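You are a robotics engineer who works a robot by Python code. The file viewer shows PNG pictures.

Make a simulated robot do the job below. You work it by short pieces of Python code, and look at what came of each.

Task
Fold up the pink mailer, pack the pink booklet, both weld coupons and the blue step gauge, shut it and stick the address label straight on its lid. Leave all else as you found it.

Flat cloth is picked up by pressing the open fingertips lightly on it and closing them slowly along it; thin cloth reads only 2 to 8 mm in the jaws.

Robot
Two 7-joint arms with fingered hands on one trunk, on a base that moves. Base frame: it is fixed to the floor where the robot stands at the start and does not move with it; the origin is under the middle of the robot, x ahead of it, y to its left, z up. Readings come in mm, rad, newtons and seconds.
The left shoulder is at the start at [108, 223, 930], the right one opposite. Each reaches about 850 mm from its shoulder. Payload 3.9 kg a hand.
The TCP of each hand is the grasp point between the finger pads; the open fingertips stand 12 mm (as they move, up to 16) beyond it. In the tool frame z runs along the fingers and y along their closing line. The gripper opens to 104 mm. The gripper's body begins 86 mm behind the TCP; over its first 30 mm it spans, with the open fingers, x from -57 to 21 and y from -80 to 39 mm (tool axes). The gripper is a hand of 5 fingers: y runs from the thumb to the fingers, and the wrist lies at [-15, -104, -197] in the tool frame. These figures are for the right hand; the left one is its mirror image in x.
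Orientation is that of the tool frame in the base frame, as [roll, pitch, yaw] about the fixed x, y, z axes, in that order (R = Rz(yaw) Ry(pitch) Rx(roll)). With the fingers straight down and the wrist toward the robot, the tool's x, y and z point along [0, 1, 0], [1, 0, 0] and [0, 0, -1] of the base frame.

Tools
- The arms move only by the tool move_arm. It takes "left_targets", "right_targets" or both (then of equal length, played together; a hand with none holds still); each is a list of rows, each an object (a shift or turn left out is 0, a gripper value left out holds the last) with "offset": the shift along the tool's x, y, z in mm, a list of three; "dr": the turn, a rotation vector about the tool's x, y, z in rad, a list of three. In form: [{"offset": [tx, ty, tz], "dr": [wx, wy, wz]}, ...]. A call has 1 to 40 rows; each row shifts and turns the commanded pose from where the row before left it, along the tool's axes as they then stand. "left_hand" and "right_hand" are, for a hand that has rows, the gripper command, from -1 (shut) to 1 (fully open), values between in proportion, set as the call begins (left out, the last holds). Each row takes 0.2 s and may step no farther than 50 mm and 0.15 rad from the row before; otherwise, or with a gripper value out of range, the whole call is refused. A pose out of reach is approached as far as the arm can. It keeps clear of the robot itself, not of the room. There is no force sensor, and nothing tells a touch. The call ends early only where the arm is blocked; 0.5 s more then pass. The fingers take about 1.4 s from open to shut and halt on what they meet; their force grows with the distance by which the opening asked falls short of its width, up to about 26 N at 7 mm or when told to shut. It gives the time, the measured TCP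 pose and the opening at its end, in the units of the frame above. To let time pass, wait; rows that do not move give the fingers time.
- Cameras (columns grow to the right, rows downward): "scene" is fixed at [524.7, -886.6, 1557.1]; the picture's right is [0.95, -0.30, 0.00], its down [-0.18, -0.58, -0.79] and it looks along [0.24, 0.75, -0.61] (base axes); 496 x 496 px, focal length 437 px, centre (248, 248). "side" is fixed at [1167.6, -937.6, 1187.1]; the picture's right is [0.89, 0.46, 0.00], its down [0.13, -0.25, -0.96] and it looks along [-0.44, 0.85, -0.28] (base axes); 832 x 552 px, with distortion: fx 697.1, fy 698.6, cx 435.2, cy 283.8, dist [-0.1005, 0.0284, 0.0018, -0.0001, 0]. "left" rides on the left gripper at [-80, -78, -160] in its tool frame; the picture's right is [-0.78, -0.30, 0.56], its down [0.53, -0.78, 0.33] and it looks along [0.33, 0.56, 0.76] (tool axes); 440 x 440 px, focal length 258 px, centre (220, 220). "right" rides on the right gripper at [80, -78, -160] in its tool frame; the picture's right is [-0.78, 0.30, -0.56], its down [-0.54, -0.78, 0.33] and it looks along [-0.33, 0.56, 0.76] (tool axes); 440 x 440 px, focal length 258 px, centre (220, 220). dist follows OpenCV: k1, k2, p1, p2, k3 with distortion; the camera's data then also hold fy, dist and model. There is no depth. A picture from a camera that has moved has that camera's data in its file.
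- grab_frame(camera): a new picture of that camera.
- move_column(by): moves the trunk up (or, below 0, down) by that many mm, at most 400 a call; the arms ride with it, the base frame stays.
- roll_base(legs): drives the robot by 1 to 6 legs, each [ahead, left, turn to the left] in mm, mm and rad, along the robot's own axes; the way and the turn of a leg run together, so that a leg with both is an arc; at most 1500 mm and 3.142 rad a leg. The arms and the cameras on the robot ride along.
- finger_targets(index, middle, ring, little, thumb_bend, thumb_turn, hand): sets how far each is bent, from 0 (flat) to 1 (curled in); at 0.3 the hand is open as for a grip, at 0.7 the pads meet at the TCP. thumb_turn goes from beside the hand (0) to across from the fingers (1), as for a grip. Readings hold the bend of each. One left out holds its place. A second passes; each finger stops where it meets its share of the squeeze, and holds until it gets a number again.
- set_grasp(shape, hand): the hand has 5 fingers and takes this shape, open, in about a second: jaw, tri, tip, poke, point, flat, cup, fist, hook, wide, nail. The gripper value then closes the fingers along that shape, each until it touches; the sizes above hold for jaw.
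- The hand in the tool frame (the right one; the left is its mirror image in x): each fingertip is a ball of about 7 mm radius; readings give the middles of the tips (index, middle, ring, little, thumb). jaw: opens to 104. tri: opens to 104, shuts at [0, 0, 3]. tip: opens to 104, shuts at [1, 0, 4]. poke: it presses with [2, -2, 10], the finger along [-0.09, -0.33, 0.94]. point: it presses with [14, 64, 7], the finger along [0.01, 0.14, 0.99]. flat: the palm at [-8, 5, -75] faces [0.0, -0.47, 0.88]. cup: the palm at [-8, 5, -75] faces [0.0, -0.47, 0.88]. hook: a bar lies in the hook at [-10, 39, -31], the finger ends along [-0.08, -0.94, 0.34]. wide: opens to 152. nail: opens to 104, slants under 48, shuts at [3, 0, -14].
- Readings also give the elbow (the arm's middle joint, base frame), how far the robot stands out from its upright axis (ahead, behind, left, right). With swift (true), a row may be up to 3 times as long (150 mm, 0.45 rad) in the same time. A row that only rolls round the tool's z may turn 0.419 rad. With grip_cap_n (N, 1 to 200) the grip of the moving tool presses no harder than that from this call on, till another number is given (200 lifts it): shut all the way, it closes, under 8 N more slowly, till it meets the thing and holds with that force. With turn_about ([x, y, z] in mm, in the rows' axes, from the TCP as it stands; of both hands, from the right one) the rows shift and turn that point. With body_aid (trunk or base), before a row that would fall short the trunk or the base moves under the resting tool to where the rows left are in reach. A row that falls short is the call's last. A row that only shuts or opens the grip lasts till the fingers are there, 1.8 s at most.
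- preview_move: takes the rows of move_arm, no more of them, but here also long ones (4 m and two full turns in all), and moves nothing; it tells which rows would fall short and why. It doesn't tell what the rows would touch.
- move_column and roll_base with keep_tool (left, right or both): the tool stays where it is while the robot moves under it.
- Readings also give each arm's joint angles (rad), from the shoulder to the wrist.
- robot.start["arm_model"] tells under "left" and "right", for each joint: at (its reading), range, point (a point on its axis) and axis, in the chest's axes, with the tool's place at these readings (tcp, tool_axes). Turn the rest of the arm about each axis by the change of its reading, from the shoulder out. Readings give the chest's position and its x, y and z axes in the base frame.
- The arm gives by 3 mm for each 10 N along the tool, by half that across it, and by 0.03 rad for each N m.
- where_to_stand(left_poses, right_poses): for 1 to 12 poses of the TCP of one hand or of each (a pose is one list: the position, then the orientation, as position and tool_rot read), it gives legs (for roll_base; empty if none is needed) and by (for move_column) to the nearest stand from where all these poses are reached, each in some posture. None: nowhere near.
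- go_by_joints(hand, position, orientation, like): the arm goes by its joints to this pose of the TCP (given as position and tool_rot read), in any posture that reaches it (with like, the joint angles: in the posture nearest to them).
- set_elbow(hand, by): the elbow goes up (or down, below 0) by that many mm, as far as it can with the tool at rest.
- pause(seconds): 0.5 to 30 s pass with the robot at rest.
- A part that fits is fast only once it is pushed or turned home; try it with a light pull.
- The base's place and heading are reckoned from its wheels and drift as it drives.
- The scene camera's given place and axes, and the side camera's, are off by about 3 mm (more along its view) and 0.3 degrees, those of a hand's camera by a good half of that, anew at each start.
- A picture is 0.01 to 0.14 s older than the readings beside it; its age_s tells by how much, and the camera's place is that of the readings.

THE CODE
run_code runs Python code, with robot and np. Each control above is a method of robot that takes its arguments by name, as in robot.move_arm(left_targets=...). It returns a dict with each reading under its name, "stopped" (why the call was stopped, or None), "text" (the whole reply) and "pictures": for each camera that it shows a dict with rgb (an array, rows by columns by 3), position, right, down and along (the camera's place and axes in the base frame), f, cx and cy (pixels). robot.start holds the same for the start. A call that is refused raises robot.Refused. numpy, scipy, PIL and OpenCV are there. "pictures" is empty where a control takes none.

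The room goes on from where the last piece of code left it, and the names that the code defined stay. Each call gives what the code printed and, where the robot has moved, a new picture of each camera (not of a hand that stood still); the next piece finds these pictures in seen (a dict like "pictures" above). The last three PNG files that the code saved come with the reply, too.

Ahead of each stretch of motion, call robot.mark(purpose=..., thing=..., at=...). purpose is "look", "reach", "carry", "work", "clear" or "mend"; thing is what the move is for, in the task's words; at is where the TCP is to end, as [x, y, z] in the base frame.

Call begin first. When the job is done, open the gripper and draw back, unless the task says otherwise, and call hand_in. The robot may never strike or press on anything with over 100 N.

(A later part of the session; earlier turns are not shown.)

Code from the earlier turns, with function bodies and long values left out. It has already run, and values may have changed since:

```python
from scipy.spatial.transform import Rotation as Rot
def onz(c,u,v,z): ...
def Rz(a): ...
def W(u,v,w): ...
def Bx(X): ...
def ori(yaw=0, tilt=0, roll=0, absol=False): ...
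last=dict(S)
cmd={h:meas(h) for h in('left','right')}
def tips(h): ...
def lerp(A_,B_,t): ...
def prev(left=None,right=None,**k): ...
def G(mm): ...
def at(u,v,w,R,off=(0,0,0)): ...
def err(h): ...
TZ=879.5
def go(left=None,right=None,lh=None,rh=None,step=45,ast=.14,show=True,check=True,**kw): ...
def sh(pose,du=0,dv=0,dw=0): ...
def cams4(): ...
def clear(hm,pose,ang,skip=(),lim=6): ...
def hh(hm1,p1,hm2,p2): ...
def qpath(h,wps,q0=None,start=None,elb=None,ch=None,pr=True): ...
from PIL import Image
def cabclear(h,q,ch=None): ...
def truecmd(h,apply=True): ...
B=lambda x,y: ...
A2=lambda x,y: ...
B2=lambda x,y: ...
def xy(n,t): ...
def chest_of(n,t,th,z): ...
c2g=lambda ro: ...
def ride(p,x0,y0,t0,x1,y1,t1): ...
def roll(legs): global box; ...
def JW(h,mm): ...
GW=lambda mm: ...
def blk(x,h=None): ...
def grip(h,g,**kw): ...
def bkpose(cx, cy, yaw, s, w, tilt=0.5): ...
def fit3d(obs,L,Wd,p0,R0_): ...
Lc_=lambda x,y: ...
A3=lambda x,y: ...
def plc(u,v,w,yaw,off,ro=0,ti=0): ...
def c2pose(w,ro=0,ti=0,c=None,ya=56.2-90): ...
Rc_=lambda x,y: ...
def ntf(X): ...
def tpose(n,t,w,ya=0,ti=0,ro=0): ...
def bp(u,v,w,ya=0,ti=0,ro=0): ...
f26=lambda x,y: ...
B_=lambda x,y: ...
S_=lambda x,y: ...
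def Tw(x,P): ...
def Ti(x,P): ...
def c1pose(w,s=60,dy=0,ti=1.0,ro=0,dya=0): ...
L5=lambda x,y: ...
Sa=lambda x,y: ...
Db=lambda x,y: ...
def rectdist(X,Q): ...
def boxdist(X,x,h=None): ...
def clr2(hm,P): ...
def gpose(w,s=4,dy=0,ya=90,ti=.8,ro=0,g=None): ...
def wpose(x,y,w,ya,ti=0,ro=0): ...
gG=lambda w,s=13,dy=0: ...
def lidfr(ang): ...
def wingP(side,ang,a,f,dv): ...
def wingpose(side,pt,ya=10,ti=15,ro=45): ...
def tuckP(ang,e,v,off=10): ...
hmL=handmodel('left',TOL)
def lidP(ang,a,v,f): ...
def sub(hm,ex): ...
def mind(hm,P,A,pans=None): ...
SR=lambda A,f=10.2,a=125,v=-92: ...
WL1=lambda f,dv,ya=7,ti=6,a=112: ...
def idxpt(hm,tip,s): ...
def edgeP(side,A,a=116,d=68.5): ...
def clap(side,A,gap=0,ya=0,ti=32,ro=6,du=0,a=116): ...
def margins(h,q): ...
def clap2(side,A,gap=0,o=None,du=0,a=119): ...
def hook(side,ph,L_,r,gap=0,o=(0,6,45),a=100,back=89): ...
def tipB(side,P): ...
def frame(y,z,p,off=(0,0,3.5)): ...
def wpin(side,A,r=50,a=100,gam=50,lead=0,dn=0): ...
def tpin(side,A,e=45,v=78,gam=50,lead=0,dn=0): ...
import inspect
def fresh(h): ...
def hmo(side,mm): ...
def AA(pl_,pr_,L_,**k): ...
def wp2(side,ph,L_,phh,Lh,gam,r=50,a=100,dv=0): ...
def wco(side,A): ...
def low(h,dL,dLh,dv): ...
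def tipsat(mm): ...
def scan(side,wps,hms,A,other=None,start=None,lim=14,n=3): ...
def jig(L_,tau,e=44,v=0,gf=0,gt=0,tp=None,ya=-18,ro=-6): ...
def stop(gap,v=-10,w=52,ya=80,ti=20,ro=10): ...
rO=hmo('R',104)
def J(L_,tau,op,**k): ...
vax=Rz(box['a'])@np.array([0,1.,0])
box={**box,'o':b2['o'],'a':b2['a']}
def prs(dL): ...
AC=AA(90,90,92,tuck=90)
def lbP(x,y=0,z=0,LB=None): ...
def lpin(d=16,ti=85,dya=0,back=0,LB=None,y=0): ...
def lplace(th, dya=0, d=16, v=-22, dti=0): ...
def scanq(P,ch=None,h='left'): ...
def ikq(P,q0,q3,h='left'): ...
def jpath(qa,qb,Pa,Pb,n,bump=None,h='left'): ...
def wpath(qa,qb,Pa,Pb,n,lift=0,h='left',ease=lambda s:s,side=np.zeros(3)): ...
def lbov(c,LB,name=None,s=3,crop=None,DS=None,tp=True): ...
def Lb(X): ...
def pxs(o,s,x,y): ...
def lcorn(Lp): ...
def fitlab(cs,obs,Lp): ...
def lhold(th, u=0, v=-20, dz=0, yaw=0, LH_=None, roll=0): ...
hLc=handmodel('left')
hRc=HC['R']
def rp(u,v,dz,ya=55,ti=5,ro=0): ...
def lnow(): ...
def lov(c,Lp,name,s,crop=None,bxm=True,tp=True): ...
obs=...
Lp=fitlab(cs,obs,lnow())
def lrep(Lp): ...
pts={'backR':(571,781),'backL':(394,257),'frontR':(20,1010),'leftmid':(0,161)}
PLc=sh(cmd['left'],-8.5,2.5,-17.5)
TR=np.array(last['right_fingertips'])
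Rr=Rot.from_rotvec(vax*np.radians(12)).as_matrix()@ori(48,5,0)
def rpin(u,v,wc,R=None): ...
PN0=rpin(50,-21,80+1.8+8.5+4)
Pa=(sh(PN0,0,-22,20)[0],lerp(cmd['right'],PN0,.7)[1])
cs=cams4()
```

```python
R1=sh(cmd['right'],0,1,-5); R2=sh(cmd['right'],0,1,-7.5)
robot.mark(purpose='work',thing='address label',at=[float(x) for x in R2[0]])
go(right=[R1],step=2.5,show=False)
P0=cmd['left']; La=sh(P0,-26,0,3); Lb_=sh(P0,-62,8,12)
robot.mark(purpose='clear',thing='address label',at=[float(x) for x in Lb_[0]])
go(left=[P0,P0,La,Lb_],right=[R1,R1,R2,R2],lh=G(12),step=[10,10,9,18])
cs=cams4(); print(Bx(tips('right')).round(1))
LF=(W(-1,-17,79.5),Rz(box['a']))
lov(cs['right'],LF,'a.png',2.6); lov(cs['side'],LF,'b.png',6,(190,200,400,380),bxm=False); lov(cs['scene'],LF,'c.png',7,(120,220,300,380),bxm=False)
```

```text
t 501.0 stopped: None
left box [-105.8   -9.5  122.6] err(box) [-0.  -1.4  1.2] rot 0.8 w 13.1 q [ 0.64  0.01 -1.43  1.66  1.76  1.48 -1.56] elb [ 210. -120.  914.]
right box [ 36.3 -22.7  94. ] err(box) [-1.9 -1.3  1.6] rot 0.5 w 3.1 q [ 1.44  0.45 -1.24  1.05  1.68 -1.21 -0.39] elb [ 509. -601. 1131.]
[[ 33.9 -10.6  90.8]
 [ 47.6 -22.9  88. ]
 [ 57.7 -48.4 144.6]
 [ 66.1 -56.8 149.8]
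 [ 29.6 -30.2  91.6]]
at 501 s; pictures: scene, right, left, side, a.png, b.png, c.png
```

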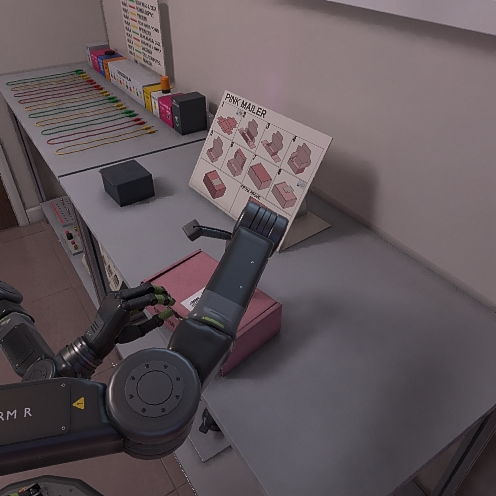

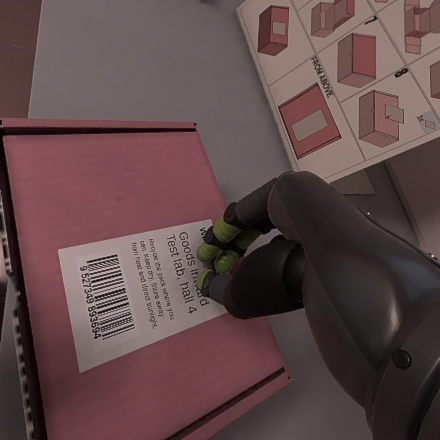

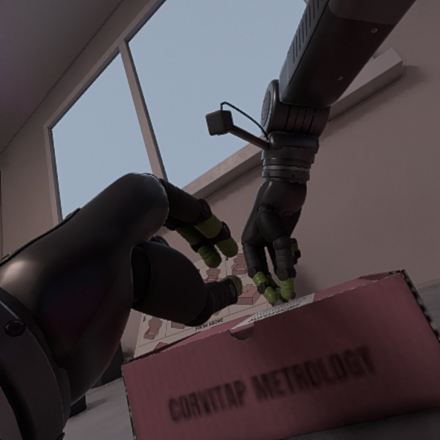

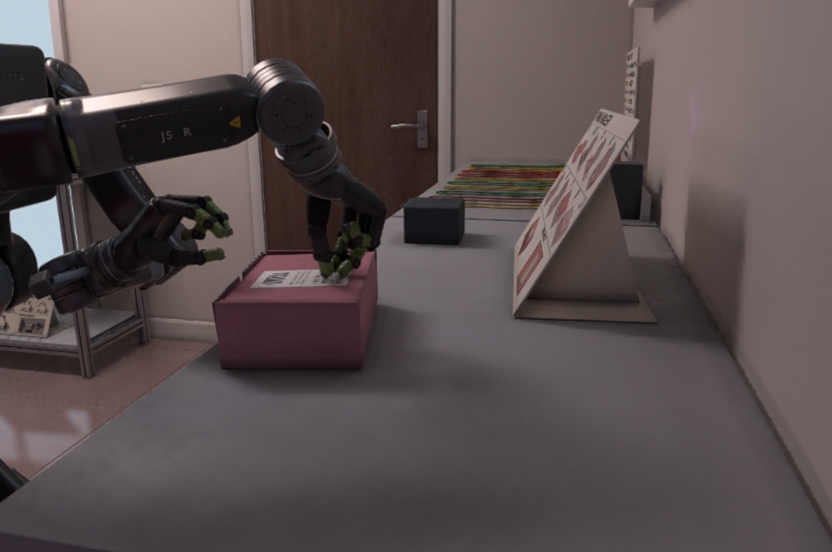

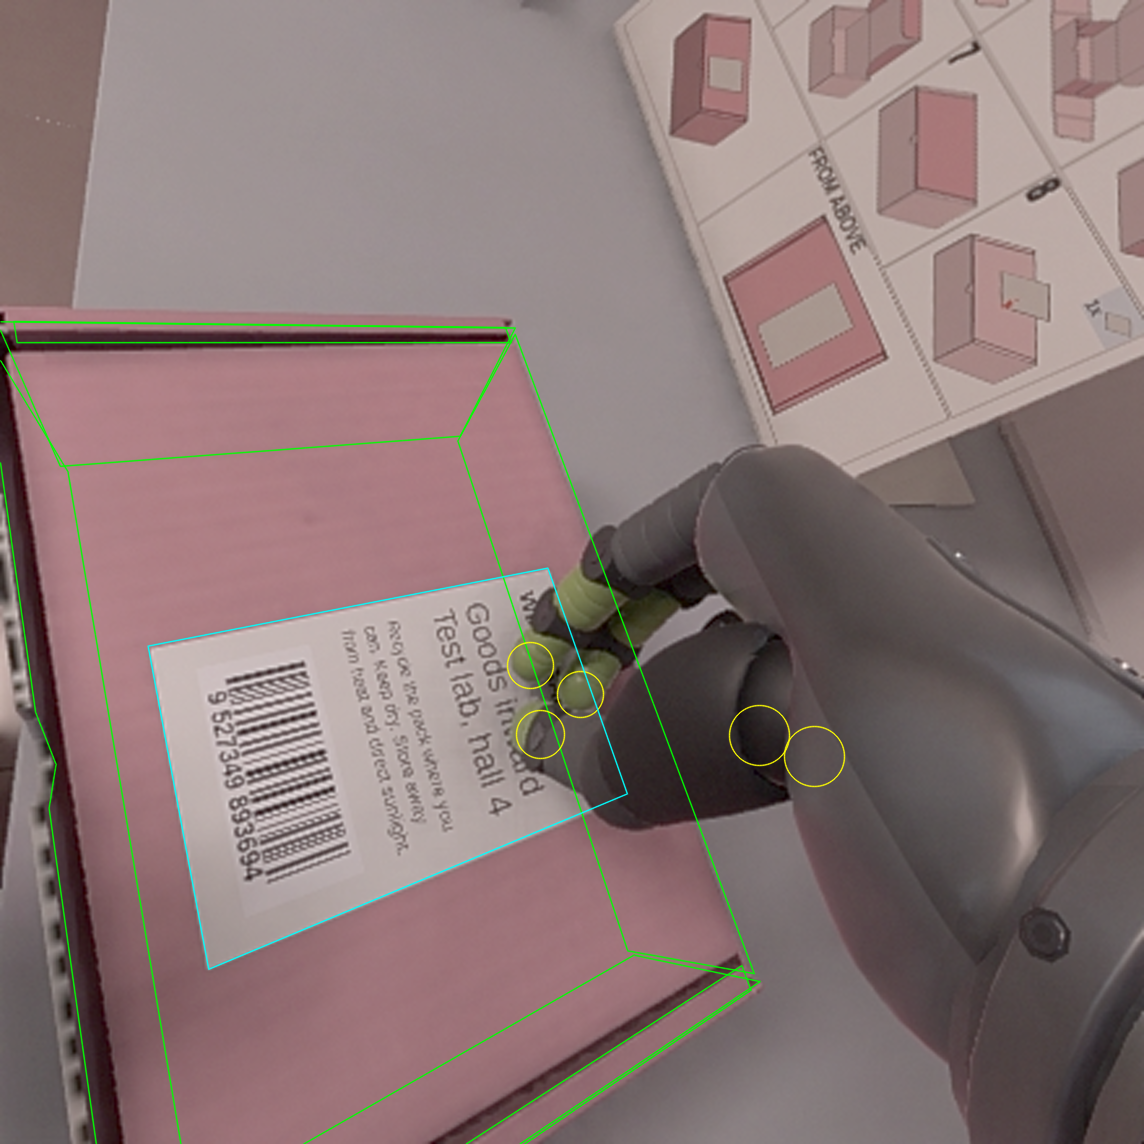

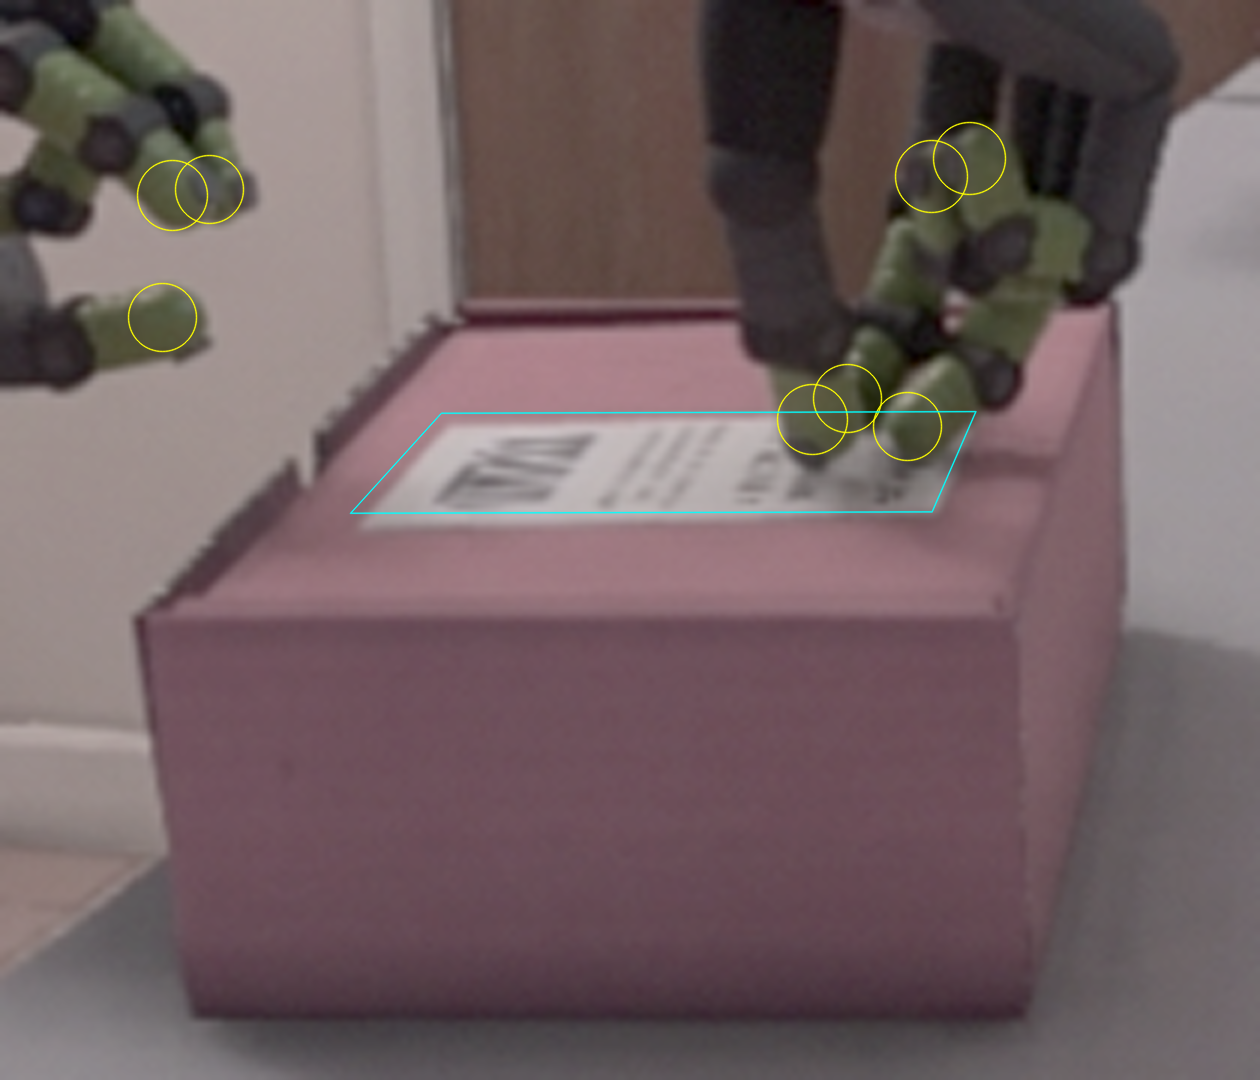

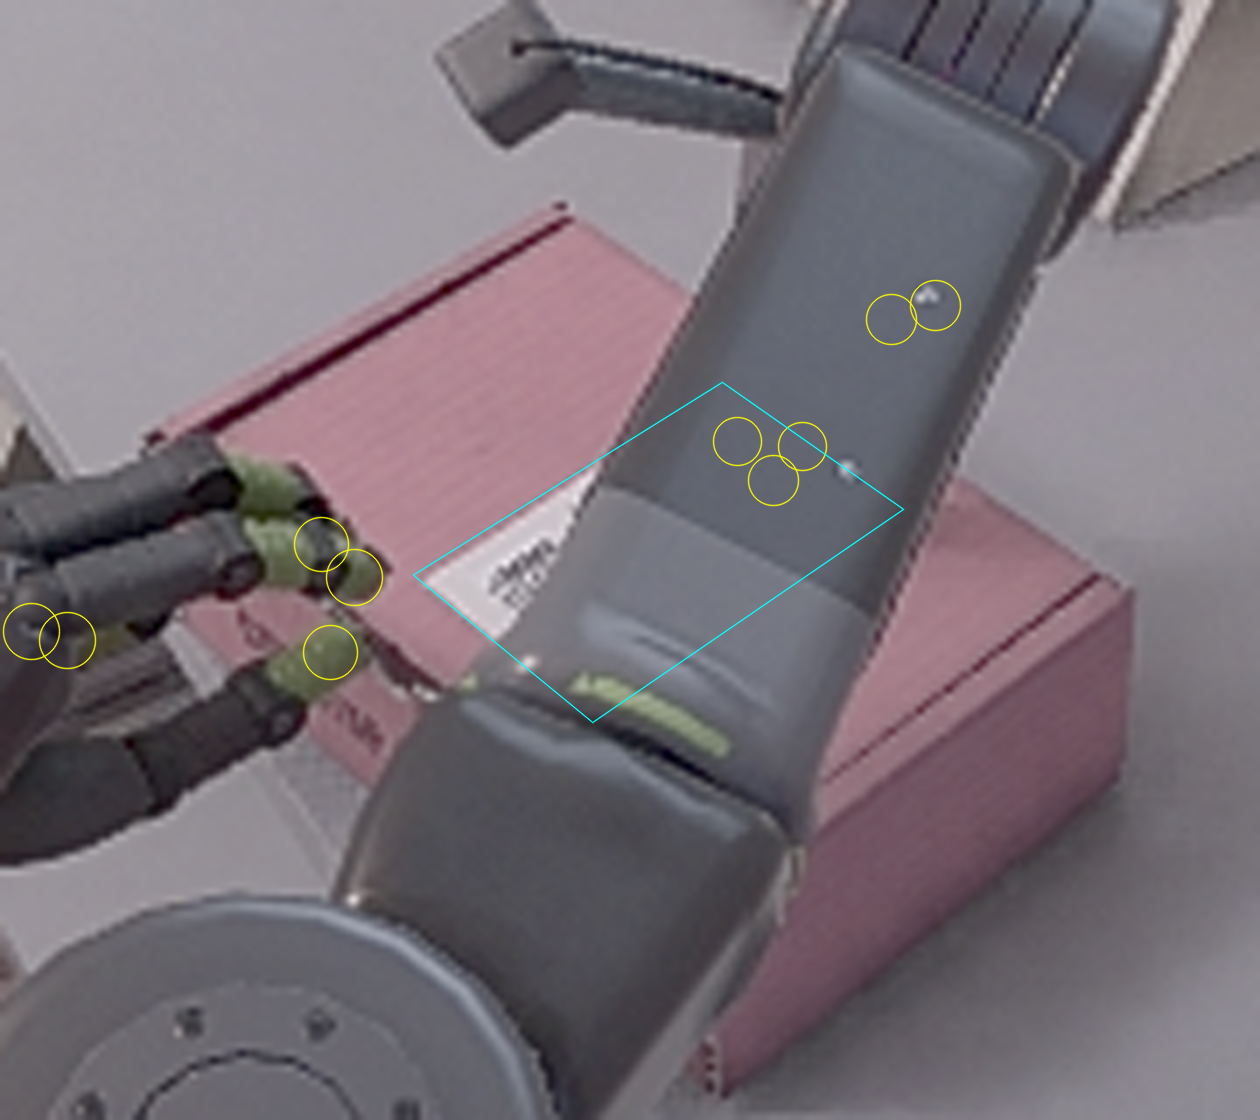

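```python
Rl=Rot.from_rotvec(vax*np.radians(1)).as_matrix()@ori(42,3,0); cen=TR[[0,1,4]].mean(0)
def dab(u,dz,v=-17): return at(u,v,78.2+u*.028+8.8+dz,Rl,cen)
print(Bx(dab(0,0)[0]+TR@Rl.T).round(1)[[0,1,4]])
Pf=sh(cmd['right'],0,0,-4)
LE=(W(-175,190,175),Rz(-.25)@Rot.from_rotvec(vax*np.radians(8)).as_matrix()@cmd['left'][1]); L0=cmd['left']
wr=[Pf,Pf,(sh(Pf,-10,1,13)[0],lerp(Pf,dab(0,0),.3)[1]),dab(4,7),dab(2,-4.5),dab(2,-4.5),dab(-6,7),dab(-34,7),dab(-36,-4.5),dab(-36,-4.5)]
fr=[.06,.16,.34,.6,.85,1,1,1,1,1]; wl=[lerp(L0,LE,f) for f in fr]
for a_,b_ in zip(wl,wr): print(Bx(a_[0]).round(),Bx(b_[0]).round(),hh(hmL,a_,hRc,b_),clear(hmo('L',40),a_,AC,lim=20,skip=('ftL','ftR','wingL','wingR','btL','btR')))
qpath('left',[LE]); qpath('right',[wr[3],wr[-1]])
prev(left=wl,right=wr,step=[14,25,22,30,20,35,10,16,4,4]);
```

```text
[[ -1.7  -6.4  86.8]
 [ 10.6 -18.9  87. ]
 [ -9.  -25.8  87.2]]
[-110.    4.  125.] [ 38. -21.  88.] (73, 'index3', 'cam') {}
[-117.   24.  130.] [ 38. -21.  88.] (80, 'index3', 'cam') {}
[-129.   59.  140.] [ 28. -20. 101.] (94, 'index3', 'cam') {}
[-147.  111.  154.] [  2. -19.  98.] (101, 'index3', 'cam') {}
[-165.  160.  167.] [  0. -19.  86.] (142, 'index3', 'cam') {}
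[-175.  190.  175.] [  0. -19.  86.] (171, 'index3', 'cam') {}
[-175.  190.  175.] [ -8. -19.  97.] (171, 'index3', 'cam') {}
[-175.  190.  175.] [-36. -19.  97.] (169, 'index3', 'cam') {}
[-175.  190.  175.] [-38. -19.  85.] (168, 'index3', 'cam') {}
[-175.  190.  175.] [-38. -19.  85.] (168, 'index3', 'cam') {}
0 [ 0.42  0.79 -1.25  2.51  1.93  1.2  -1.54] elb [ 41.  64. 956.] j4 0.00 e11
0 [ 1.38  0.63 -1.25  1.5   1.41 -1.05 -0.04] elb [ 501. -663. 1123.] j6 0.95 e0
1 [ 1.34  0.73 -1.26  1.69  1.35 -1.03  0.07] elb [ 491. -694. 1117.] j4 0.83 e0
18 rows: left hand would fall short: row 10 (row 10: joint 4 at its end (1 is at the shoulder); short by 19.0 mm and 0.017 rad; the last pose is in reach with the trunk moved by 50.0 mm; with body_aid the robot looks for a place from which the rows are in reach)
left fingertips at the last pose, as now bent (base frame): [[409.0, -190.0, 1067.0], [407.0, -173.0, 1064.0], [342.0, -163.0, 1064.0], [334.0, -153.0, 1063.0], [398.0, -187.0, 1041.0]]
right fingertips at the last pose, as now bent (base frame): [[613.0, -292.0, 962.0], [630.0, -298.0, 961.0], [640.0, -320.0, 1020.0], [650.0, -325.0, 1026.0], [615.0, -312.0, 962.0]]
at 501 s; pictures: scene, side
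```

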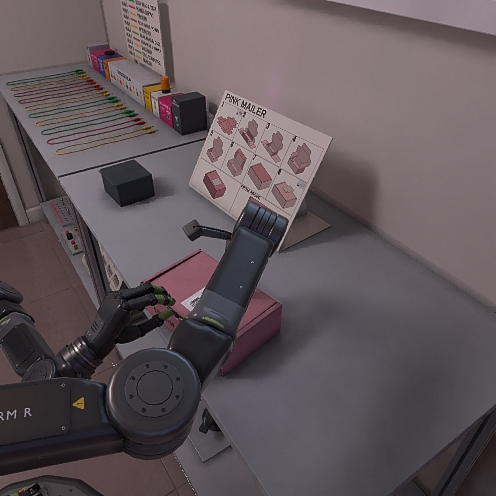

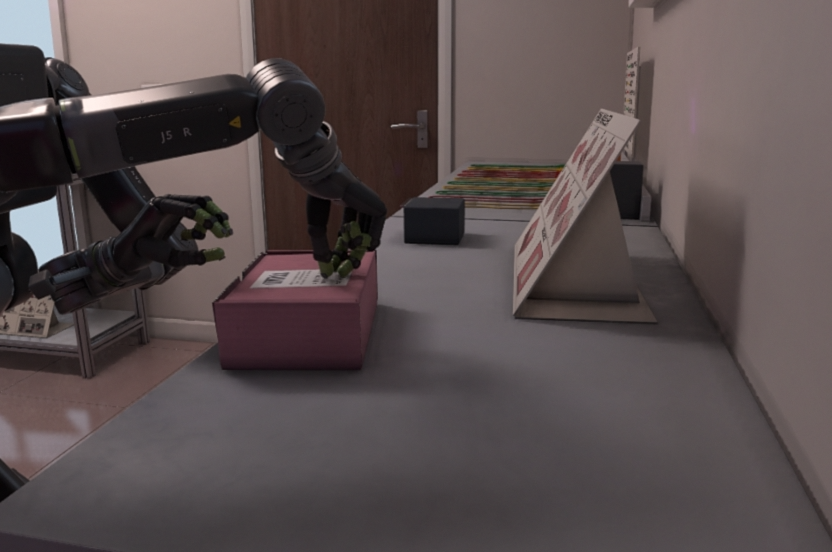

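```python
LE=(W(-115,235,170),Rz(-.2)@Rot.from_rotvec(vax*np.radians(8)).as_matrix()@cmd['left'][1]); L0=cmd['left']
qpath('left',[lerp(L0,LE,.5),LE]); print(clear(hmL,LE,AC,lim=120),clr2(hmL,LE))
robot.mark(purpose='work',thing='address label',at=[float(x) for x in dab(-36,-4.5)[0]])
go(left=[lerp(L0,LE,f) for f in(.08,.2,.35)],right=[sh(Pf,0,0,1.5),Pf,Pf],step=45,show=False); print(Bx(tips('right')).round(1)[[0,1,4]],err('right').round(1))
go(left=[lerp(L0,LE,f) for f in(.48,.62,.76,.88,.96,1,1)],right=[sh(Pf,0,0,11),lerp(sh(Pf,0,0,16),dab(2,9),.5),dab(3,8),dab(2,2),dab(2,-2),dab(2,-5),dab(2,-5)],lh=1,step=45,show=False); print(Bx(tips('right')).round(1)[[0,1,4]],err('right').round(1))
go(right=[dab(2,6),dab(-16,11),dab(-35,8),dab(-36,2),dab(-36,-2),dab(-36,-5),dab(-36,-5)],step=45); print(Bx(tips('right')).round(1)[[0,1,4]],err('right').round(1))
cs=cams4()
lov(cs['right'],LF,'a.png',2.6); lov(cs['side'],LF,'b.png',6,(190,200,400,380),bxm=False)
```

```text
0 [ 0.63  0.45 -1.36  2.16  1.94  1.38 -1.58] elb [144.   4. 931.] j4 0.35 e0
1 [ 0.62  0.99 -1.27  2.46  2.12  1.22 -1.35] elb [  40.  112. 1022.] j4 0.05 e0
{} {'card': (427, 'middle3'), 'disp': (340, 'little1'), 'label': (333, 'little1')}
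[[ 34.8  -8.   89.8]
 [ 47.3 -21.   88.2]
 [ 30.5 -27.7  90.5]] [-1.   1.3  4.6]
[[ -1.6  -5.7  87.5]
 [ 11.9 -18.1  87.8]
 [ -7.5 -24.1  88.1]] [-1.1  1.   5.8]
t 506.0 stopped: None
left box [-117.6  234.8  171.4] err(box) [-2.6 -0.2  1.4] rot 1.2 w 102.8 q [ 0.63  0.97 -1.29  2.47  2.1   1.25 -1.38] elb [  46.  110. 1016.]
right box [-39.  -19.3  90. ] err(box) [-1.  -0.4  5.5] rot 0.5 w 3.7 q [ 1.35  0.74 -1.28  1.7   1.38 -1.02  0.06] elb [ 490. -696. 1120.]
[[-39.6  -7.2  86.1]
 [-26.  -19.5  86.4]
 [-45.5 -25.6  86.7]] [-1.  -0.4  5.5]
at 506 s; pictures: scene, right, left, side, a.png, b.png
```

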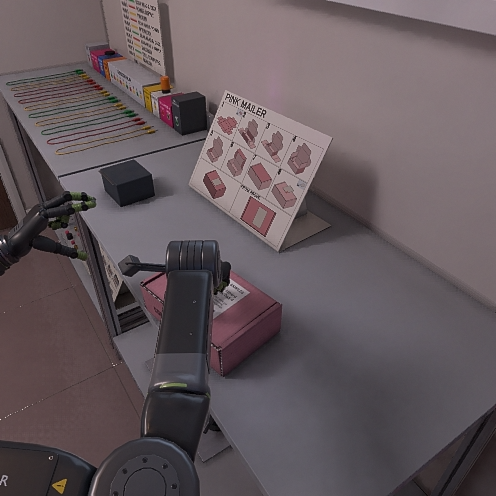

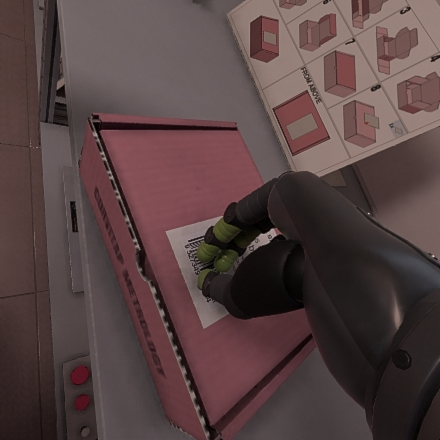

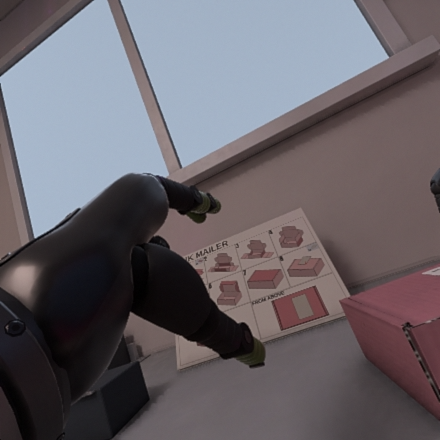

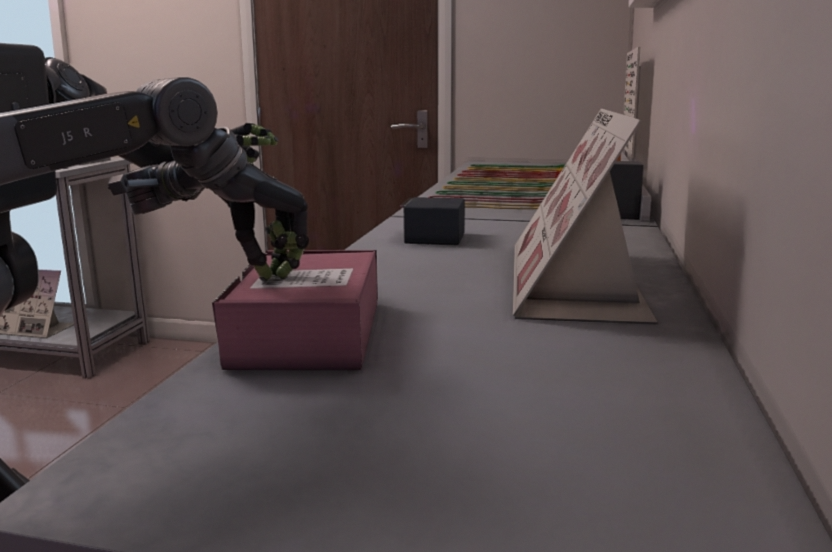

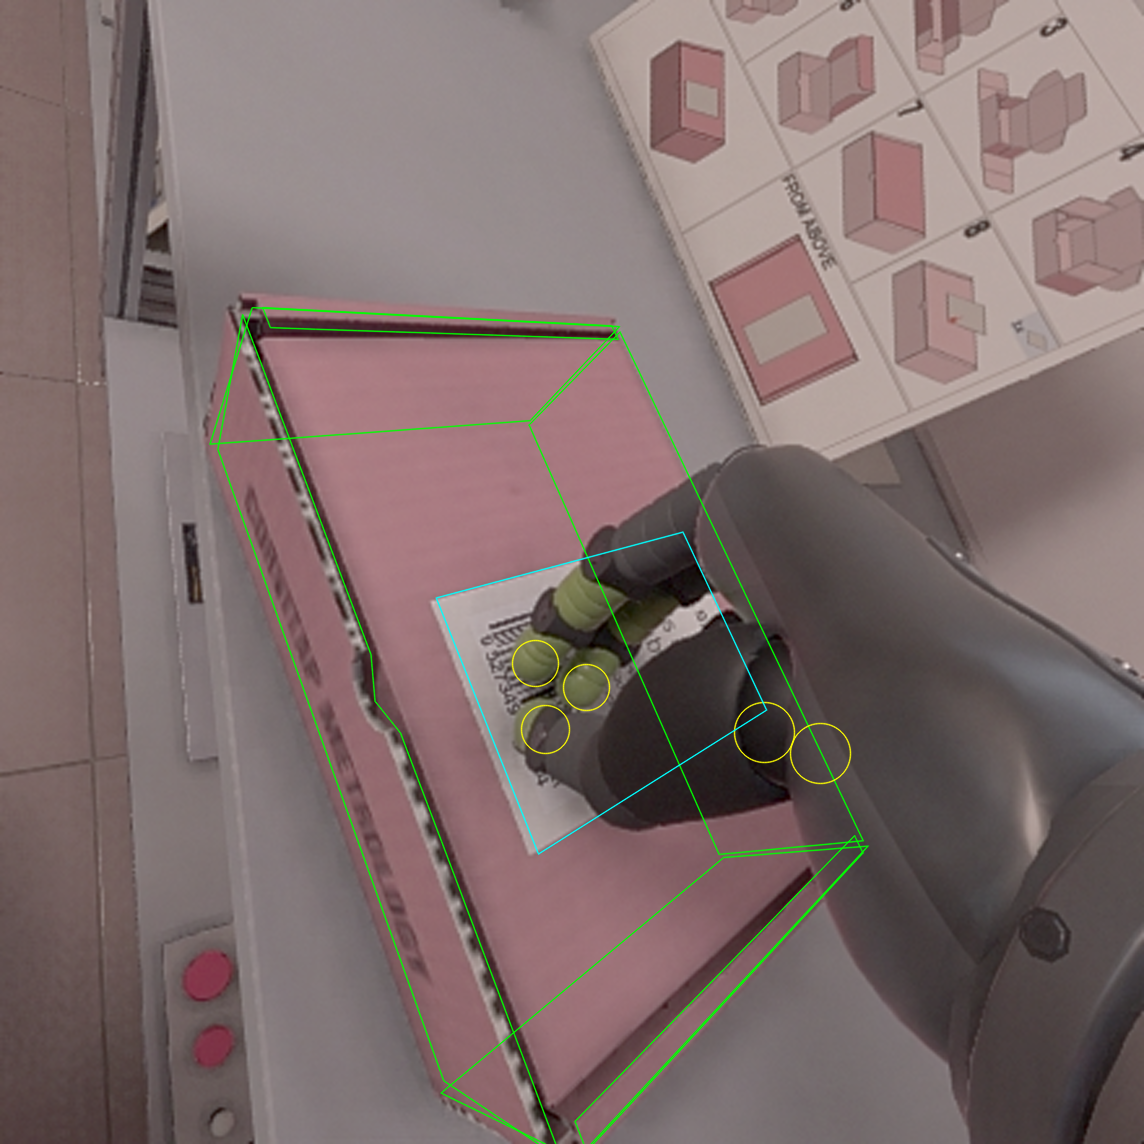

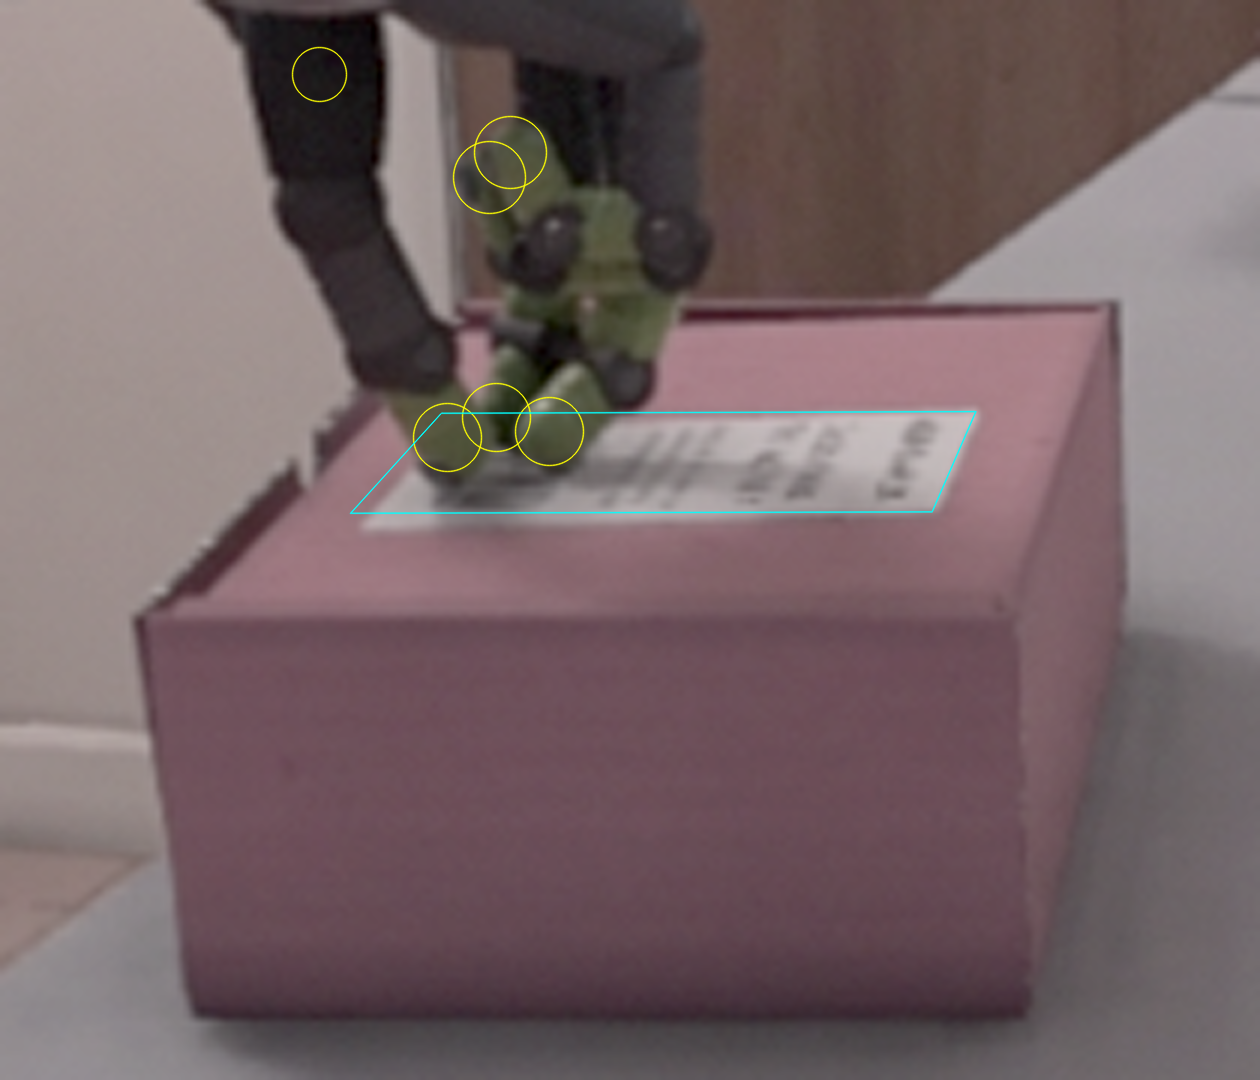

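```python
P0=cmd['right']; U=sh(P0,0,0,22); RE=(W(-85,-175,205),Rz(-.2)@Rot.from_rotvec(-vax*np.radians(12)).as_matrix()@P0[1]); M=sh(lerp(U,RE,.35),0,0,18)
q,_=qpath('right',[U,M,RE]); print(cabclear('right',q),clear(rO,RE,AC,lim=110),hh(hmL,cmd['left'],rO,RE))
robot.mark(purpose='clear',thing='address label',at=[float(x) for x in RE[0]])
go(right=[U,M,RE],rh=1,step=[22,30,35]) if False else None
go(right=[U],step=11,show=False)
go(right=[M,RE],rh=1,step=[30,30])
cs=cams4()
lov(cs['right'],None,'a.png',2.6,bxm=False,tp=False); lov(cs['side'],None,'b.png',6,(190,200,400,380),bxm=False,tp=False); lov(cs['scene'],None,'c.png',7,(120,220,300,390),bxm=False,tp=False)
```

```text
0 [ 1.38  0.73 -1.26  1.67  1.39 -1.06  0.06] elb [ 489. -692. 1129.] j4 0.84 e0
1 [ 1.43  0.9  -1.2   1.79  1.42 -1.1   0.08] elb [ 471. -742. 1150.] j4 0.72 e0
2 [ 1.45  1.2  -1.13  1.91  1.47 -1.03  0.03] elb [ 414. -821. 1168.] j4 0.60 e0
(230, 184) {} (352, 'index3', 'index2')
t 509.4 stopped: None
left box [-116.2  233.4  172.1] err(box) [-1.2 -1.6  2.1] rot 1.0 w 102.8 q [ 0.62  0.96 -1.29  2.47  2.1   1.24 -1.38] elb [  47.  109. 1019.]
right box [ -86.3 -178.4  202.3] err(box) [-1.3 -3.4 -2.7] rot 0.7 w 98.2 q [ 1.44  1.22 -1.13  1.92  1.49 -1.02  0.01] elb [ 410. -825. 1172.]
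at 509 s; pictures: scene, right, side, a.png, b.png, c.png
```

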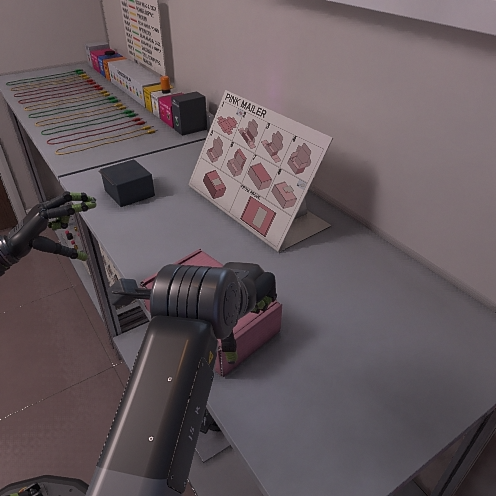

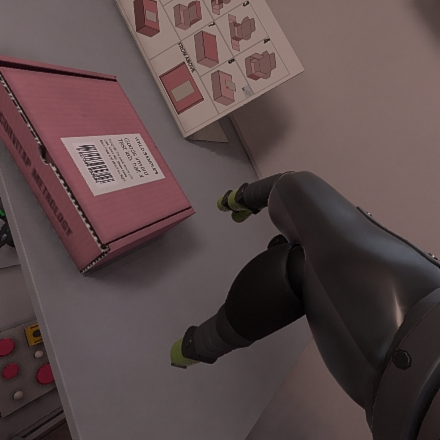

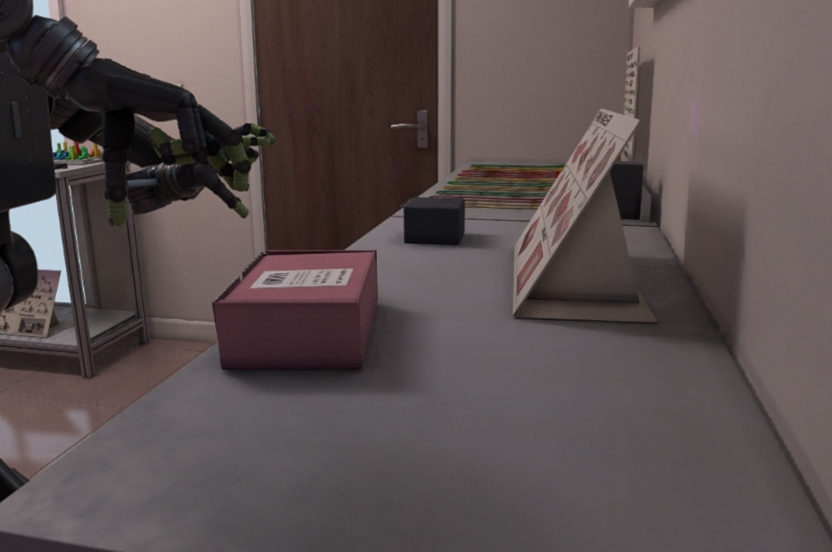

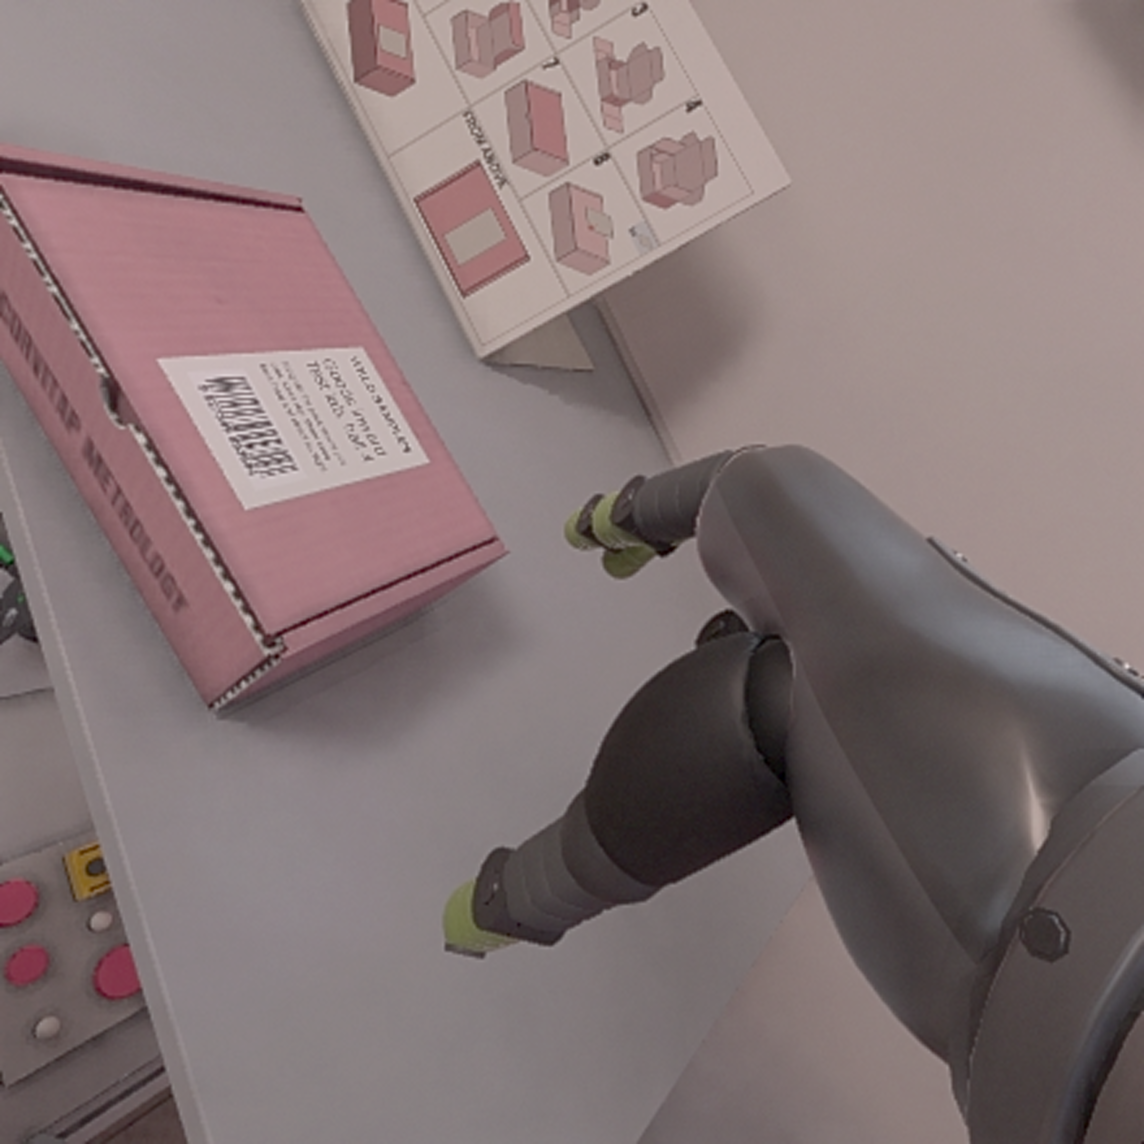

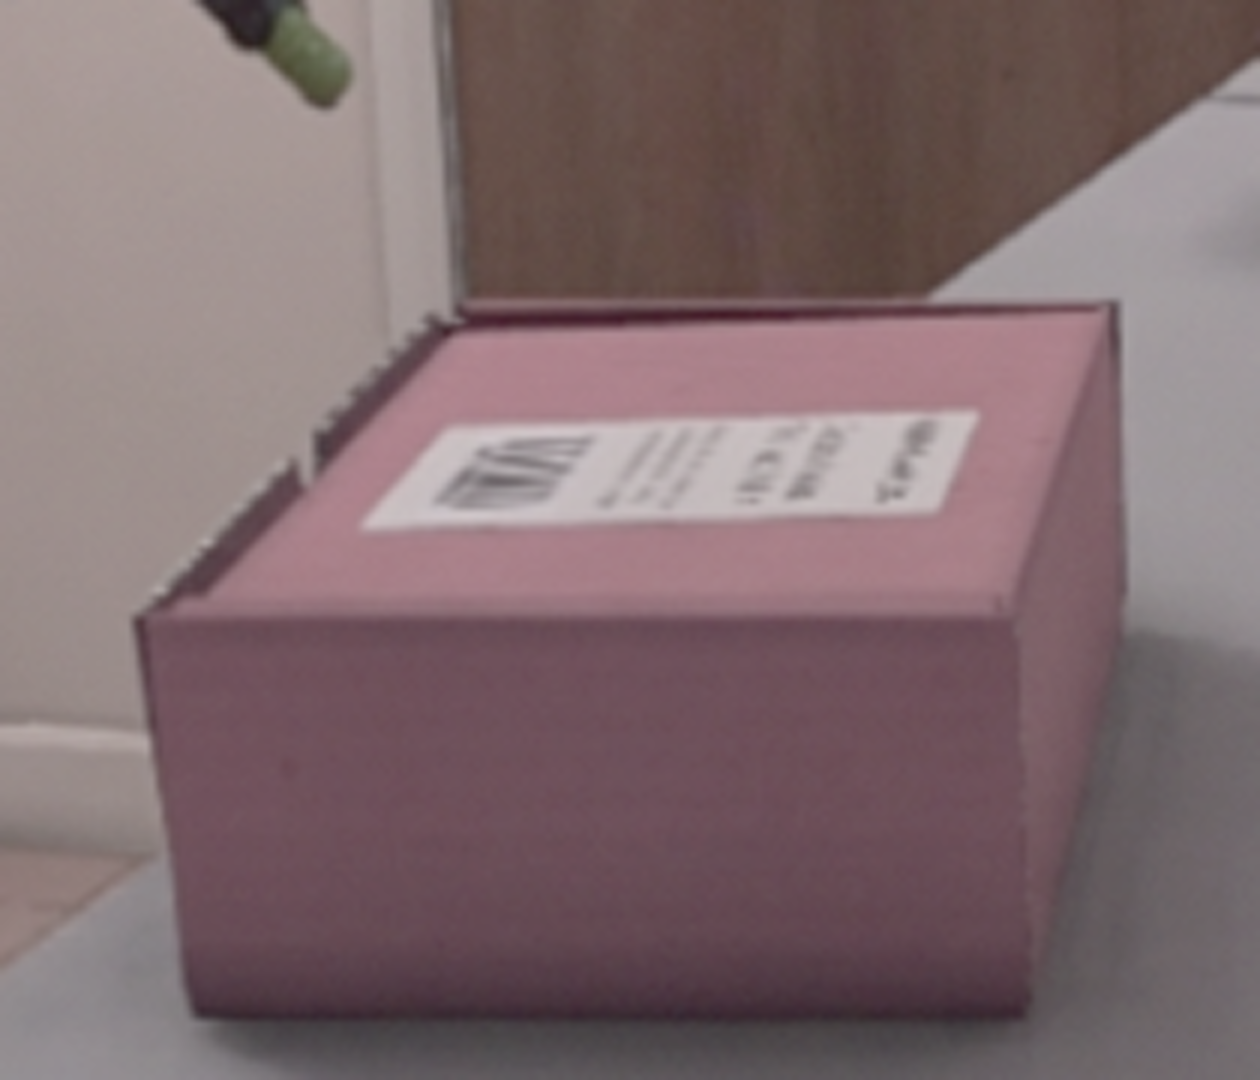

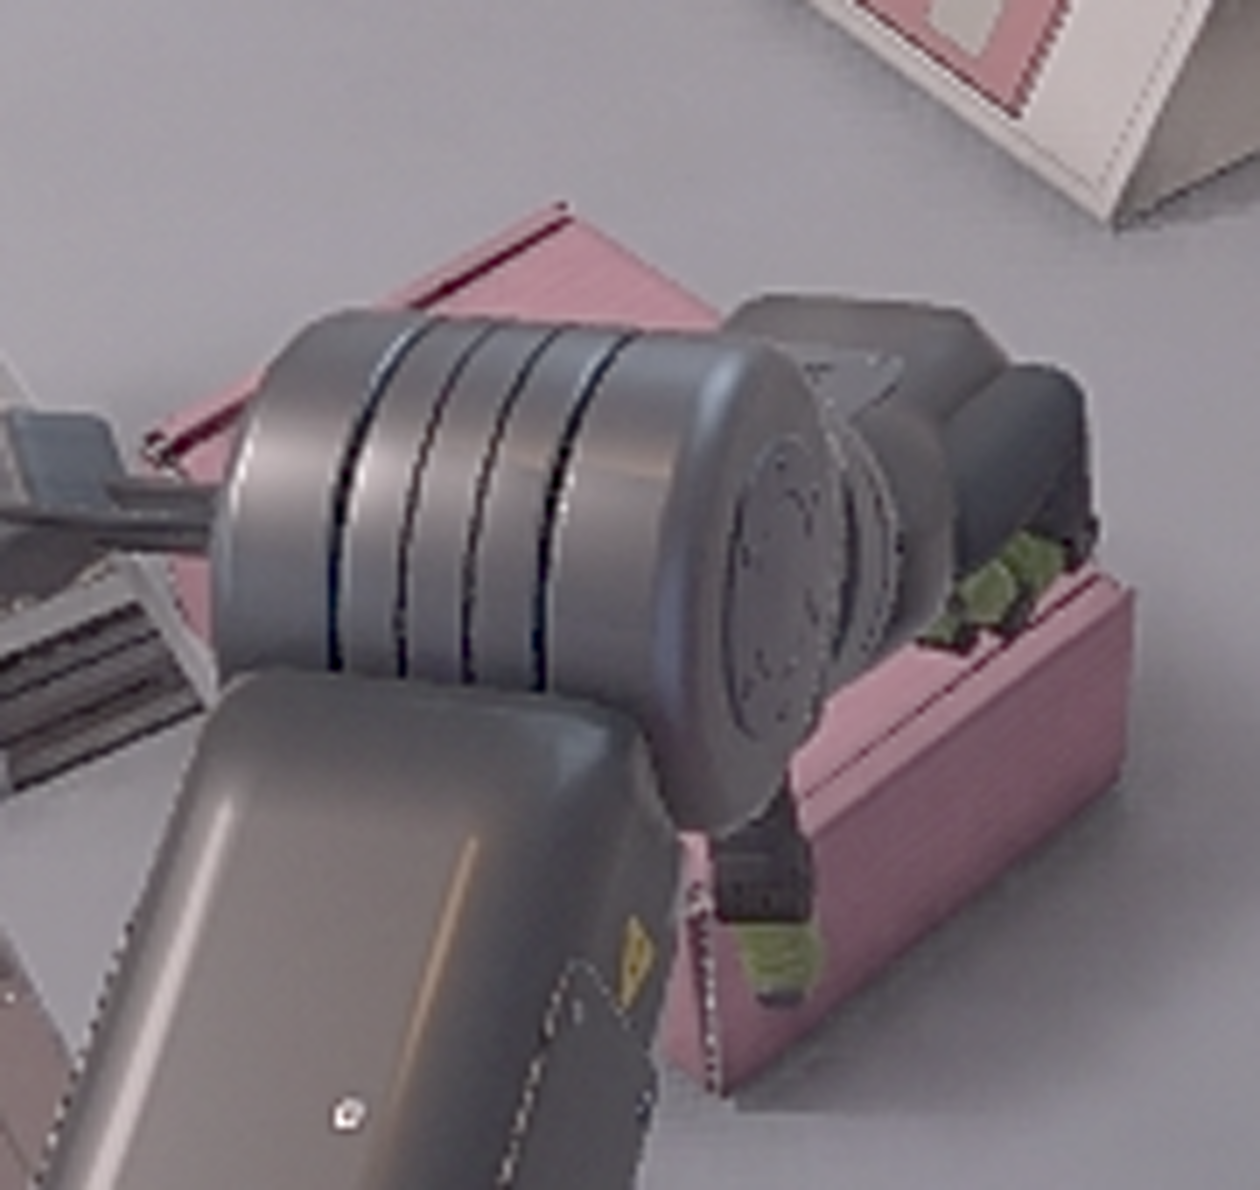

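```python
def lidpt(x,y):
    z=78
    for _ in range(3): X=Bx(onz(cs['right'],*pxs((0,0),2.6,x,y),TZ+z)); z=78.2+X[0]*.028
    return X[:2]
Lc=np.array([lidpt(*p) for p in((246,508),(430,462),(362,346),(158,359))]); Ld=np.array([lidpt(*p) for p in((270,638),(498,540),(301,210),(8,176))])
def yaw4(C): return np.mean([np.degrees(np.arctan2(*(C[1]-C[0])[::-1])),np.degrees(np.arctan2(*(C[2]-C[3])[::-1])),np.degrees(np.arctan2(*(C[2]-C[1])[::-1]))-90,np.degrees(np.arctan2(*(C[3]-C[0])[::-1]))-90])
print(Lc.round(1).tolist(),Ld.round(1).tolist(),'label vs lid yaw',round(yaw4(Lc)-yaw4(Ld),2),'offset',(Lc.mean(0)-Ld.mean(0)).round(1))
g=lambda im:((im/255.)**.7*255).astype(np.uint8)
st=robot.start['pictures']
Image.fromarray(g(np.hstack([st['scene']['rgb'],cs['scene']['rgb']]))).resize((1686,843)).save('a.png')
Image.fromarray(g(np.vstack([st['side']['rgb'],cs['side']['rgb']]))).save('b.png')
```

```text
[[-57.2, -54.8], [56.8, -55.6], [57.4, 21.0], [-57.1, 20.3]] [[-77.8, -111.0], [72.8, -112.2], [71.7, 112.8], [-73.4, 109.5]] label vs lid yaw -0.13 offset [  1.7 -17.1]
at 509 s; pictures: a.png, b.png
```

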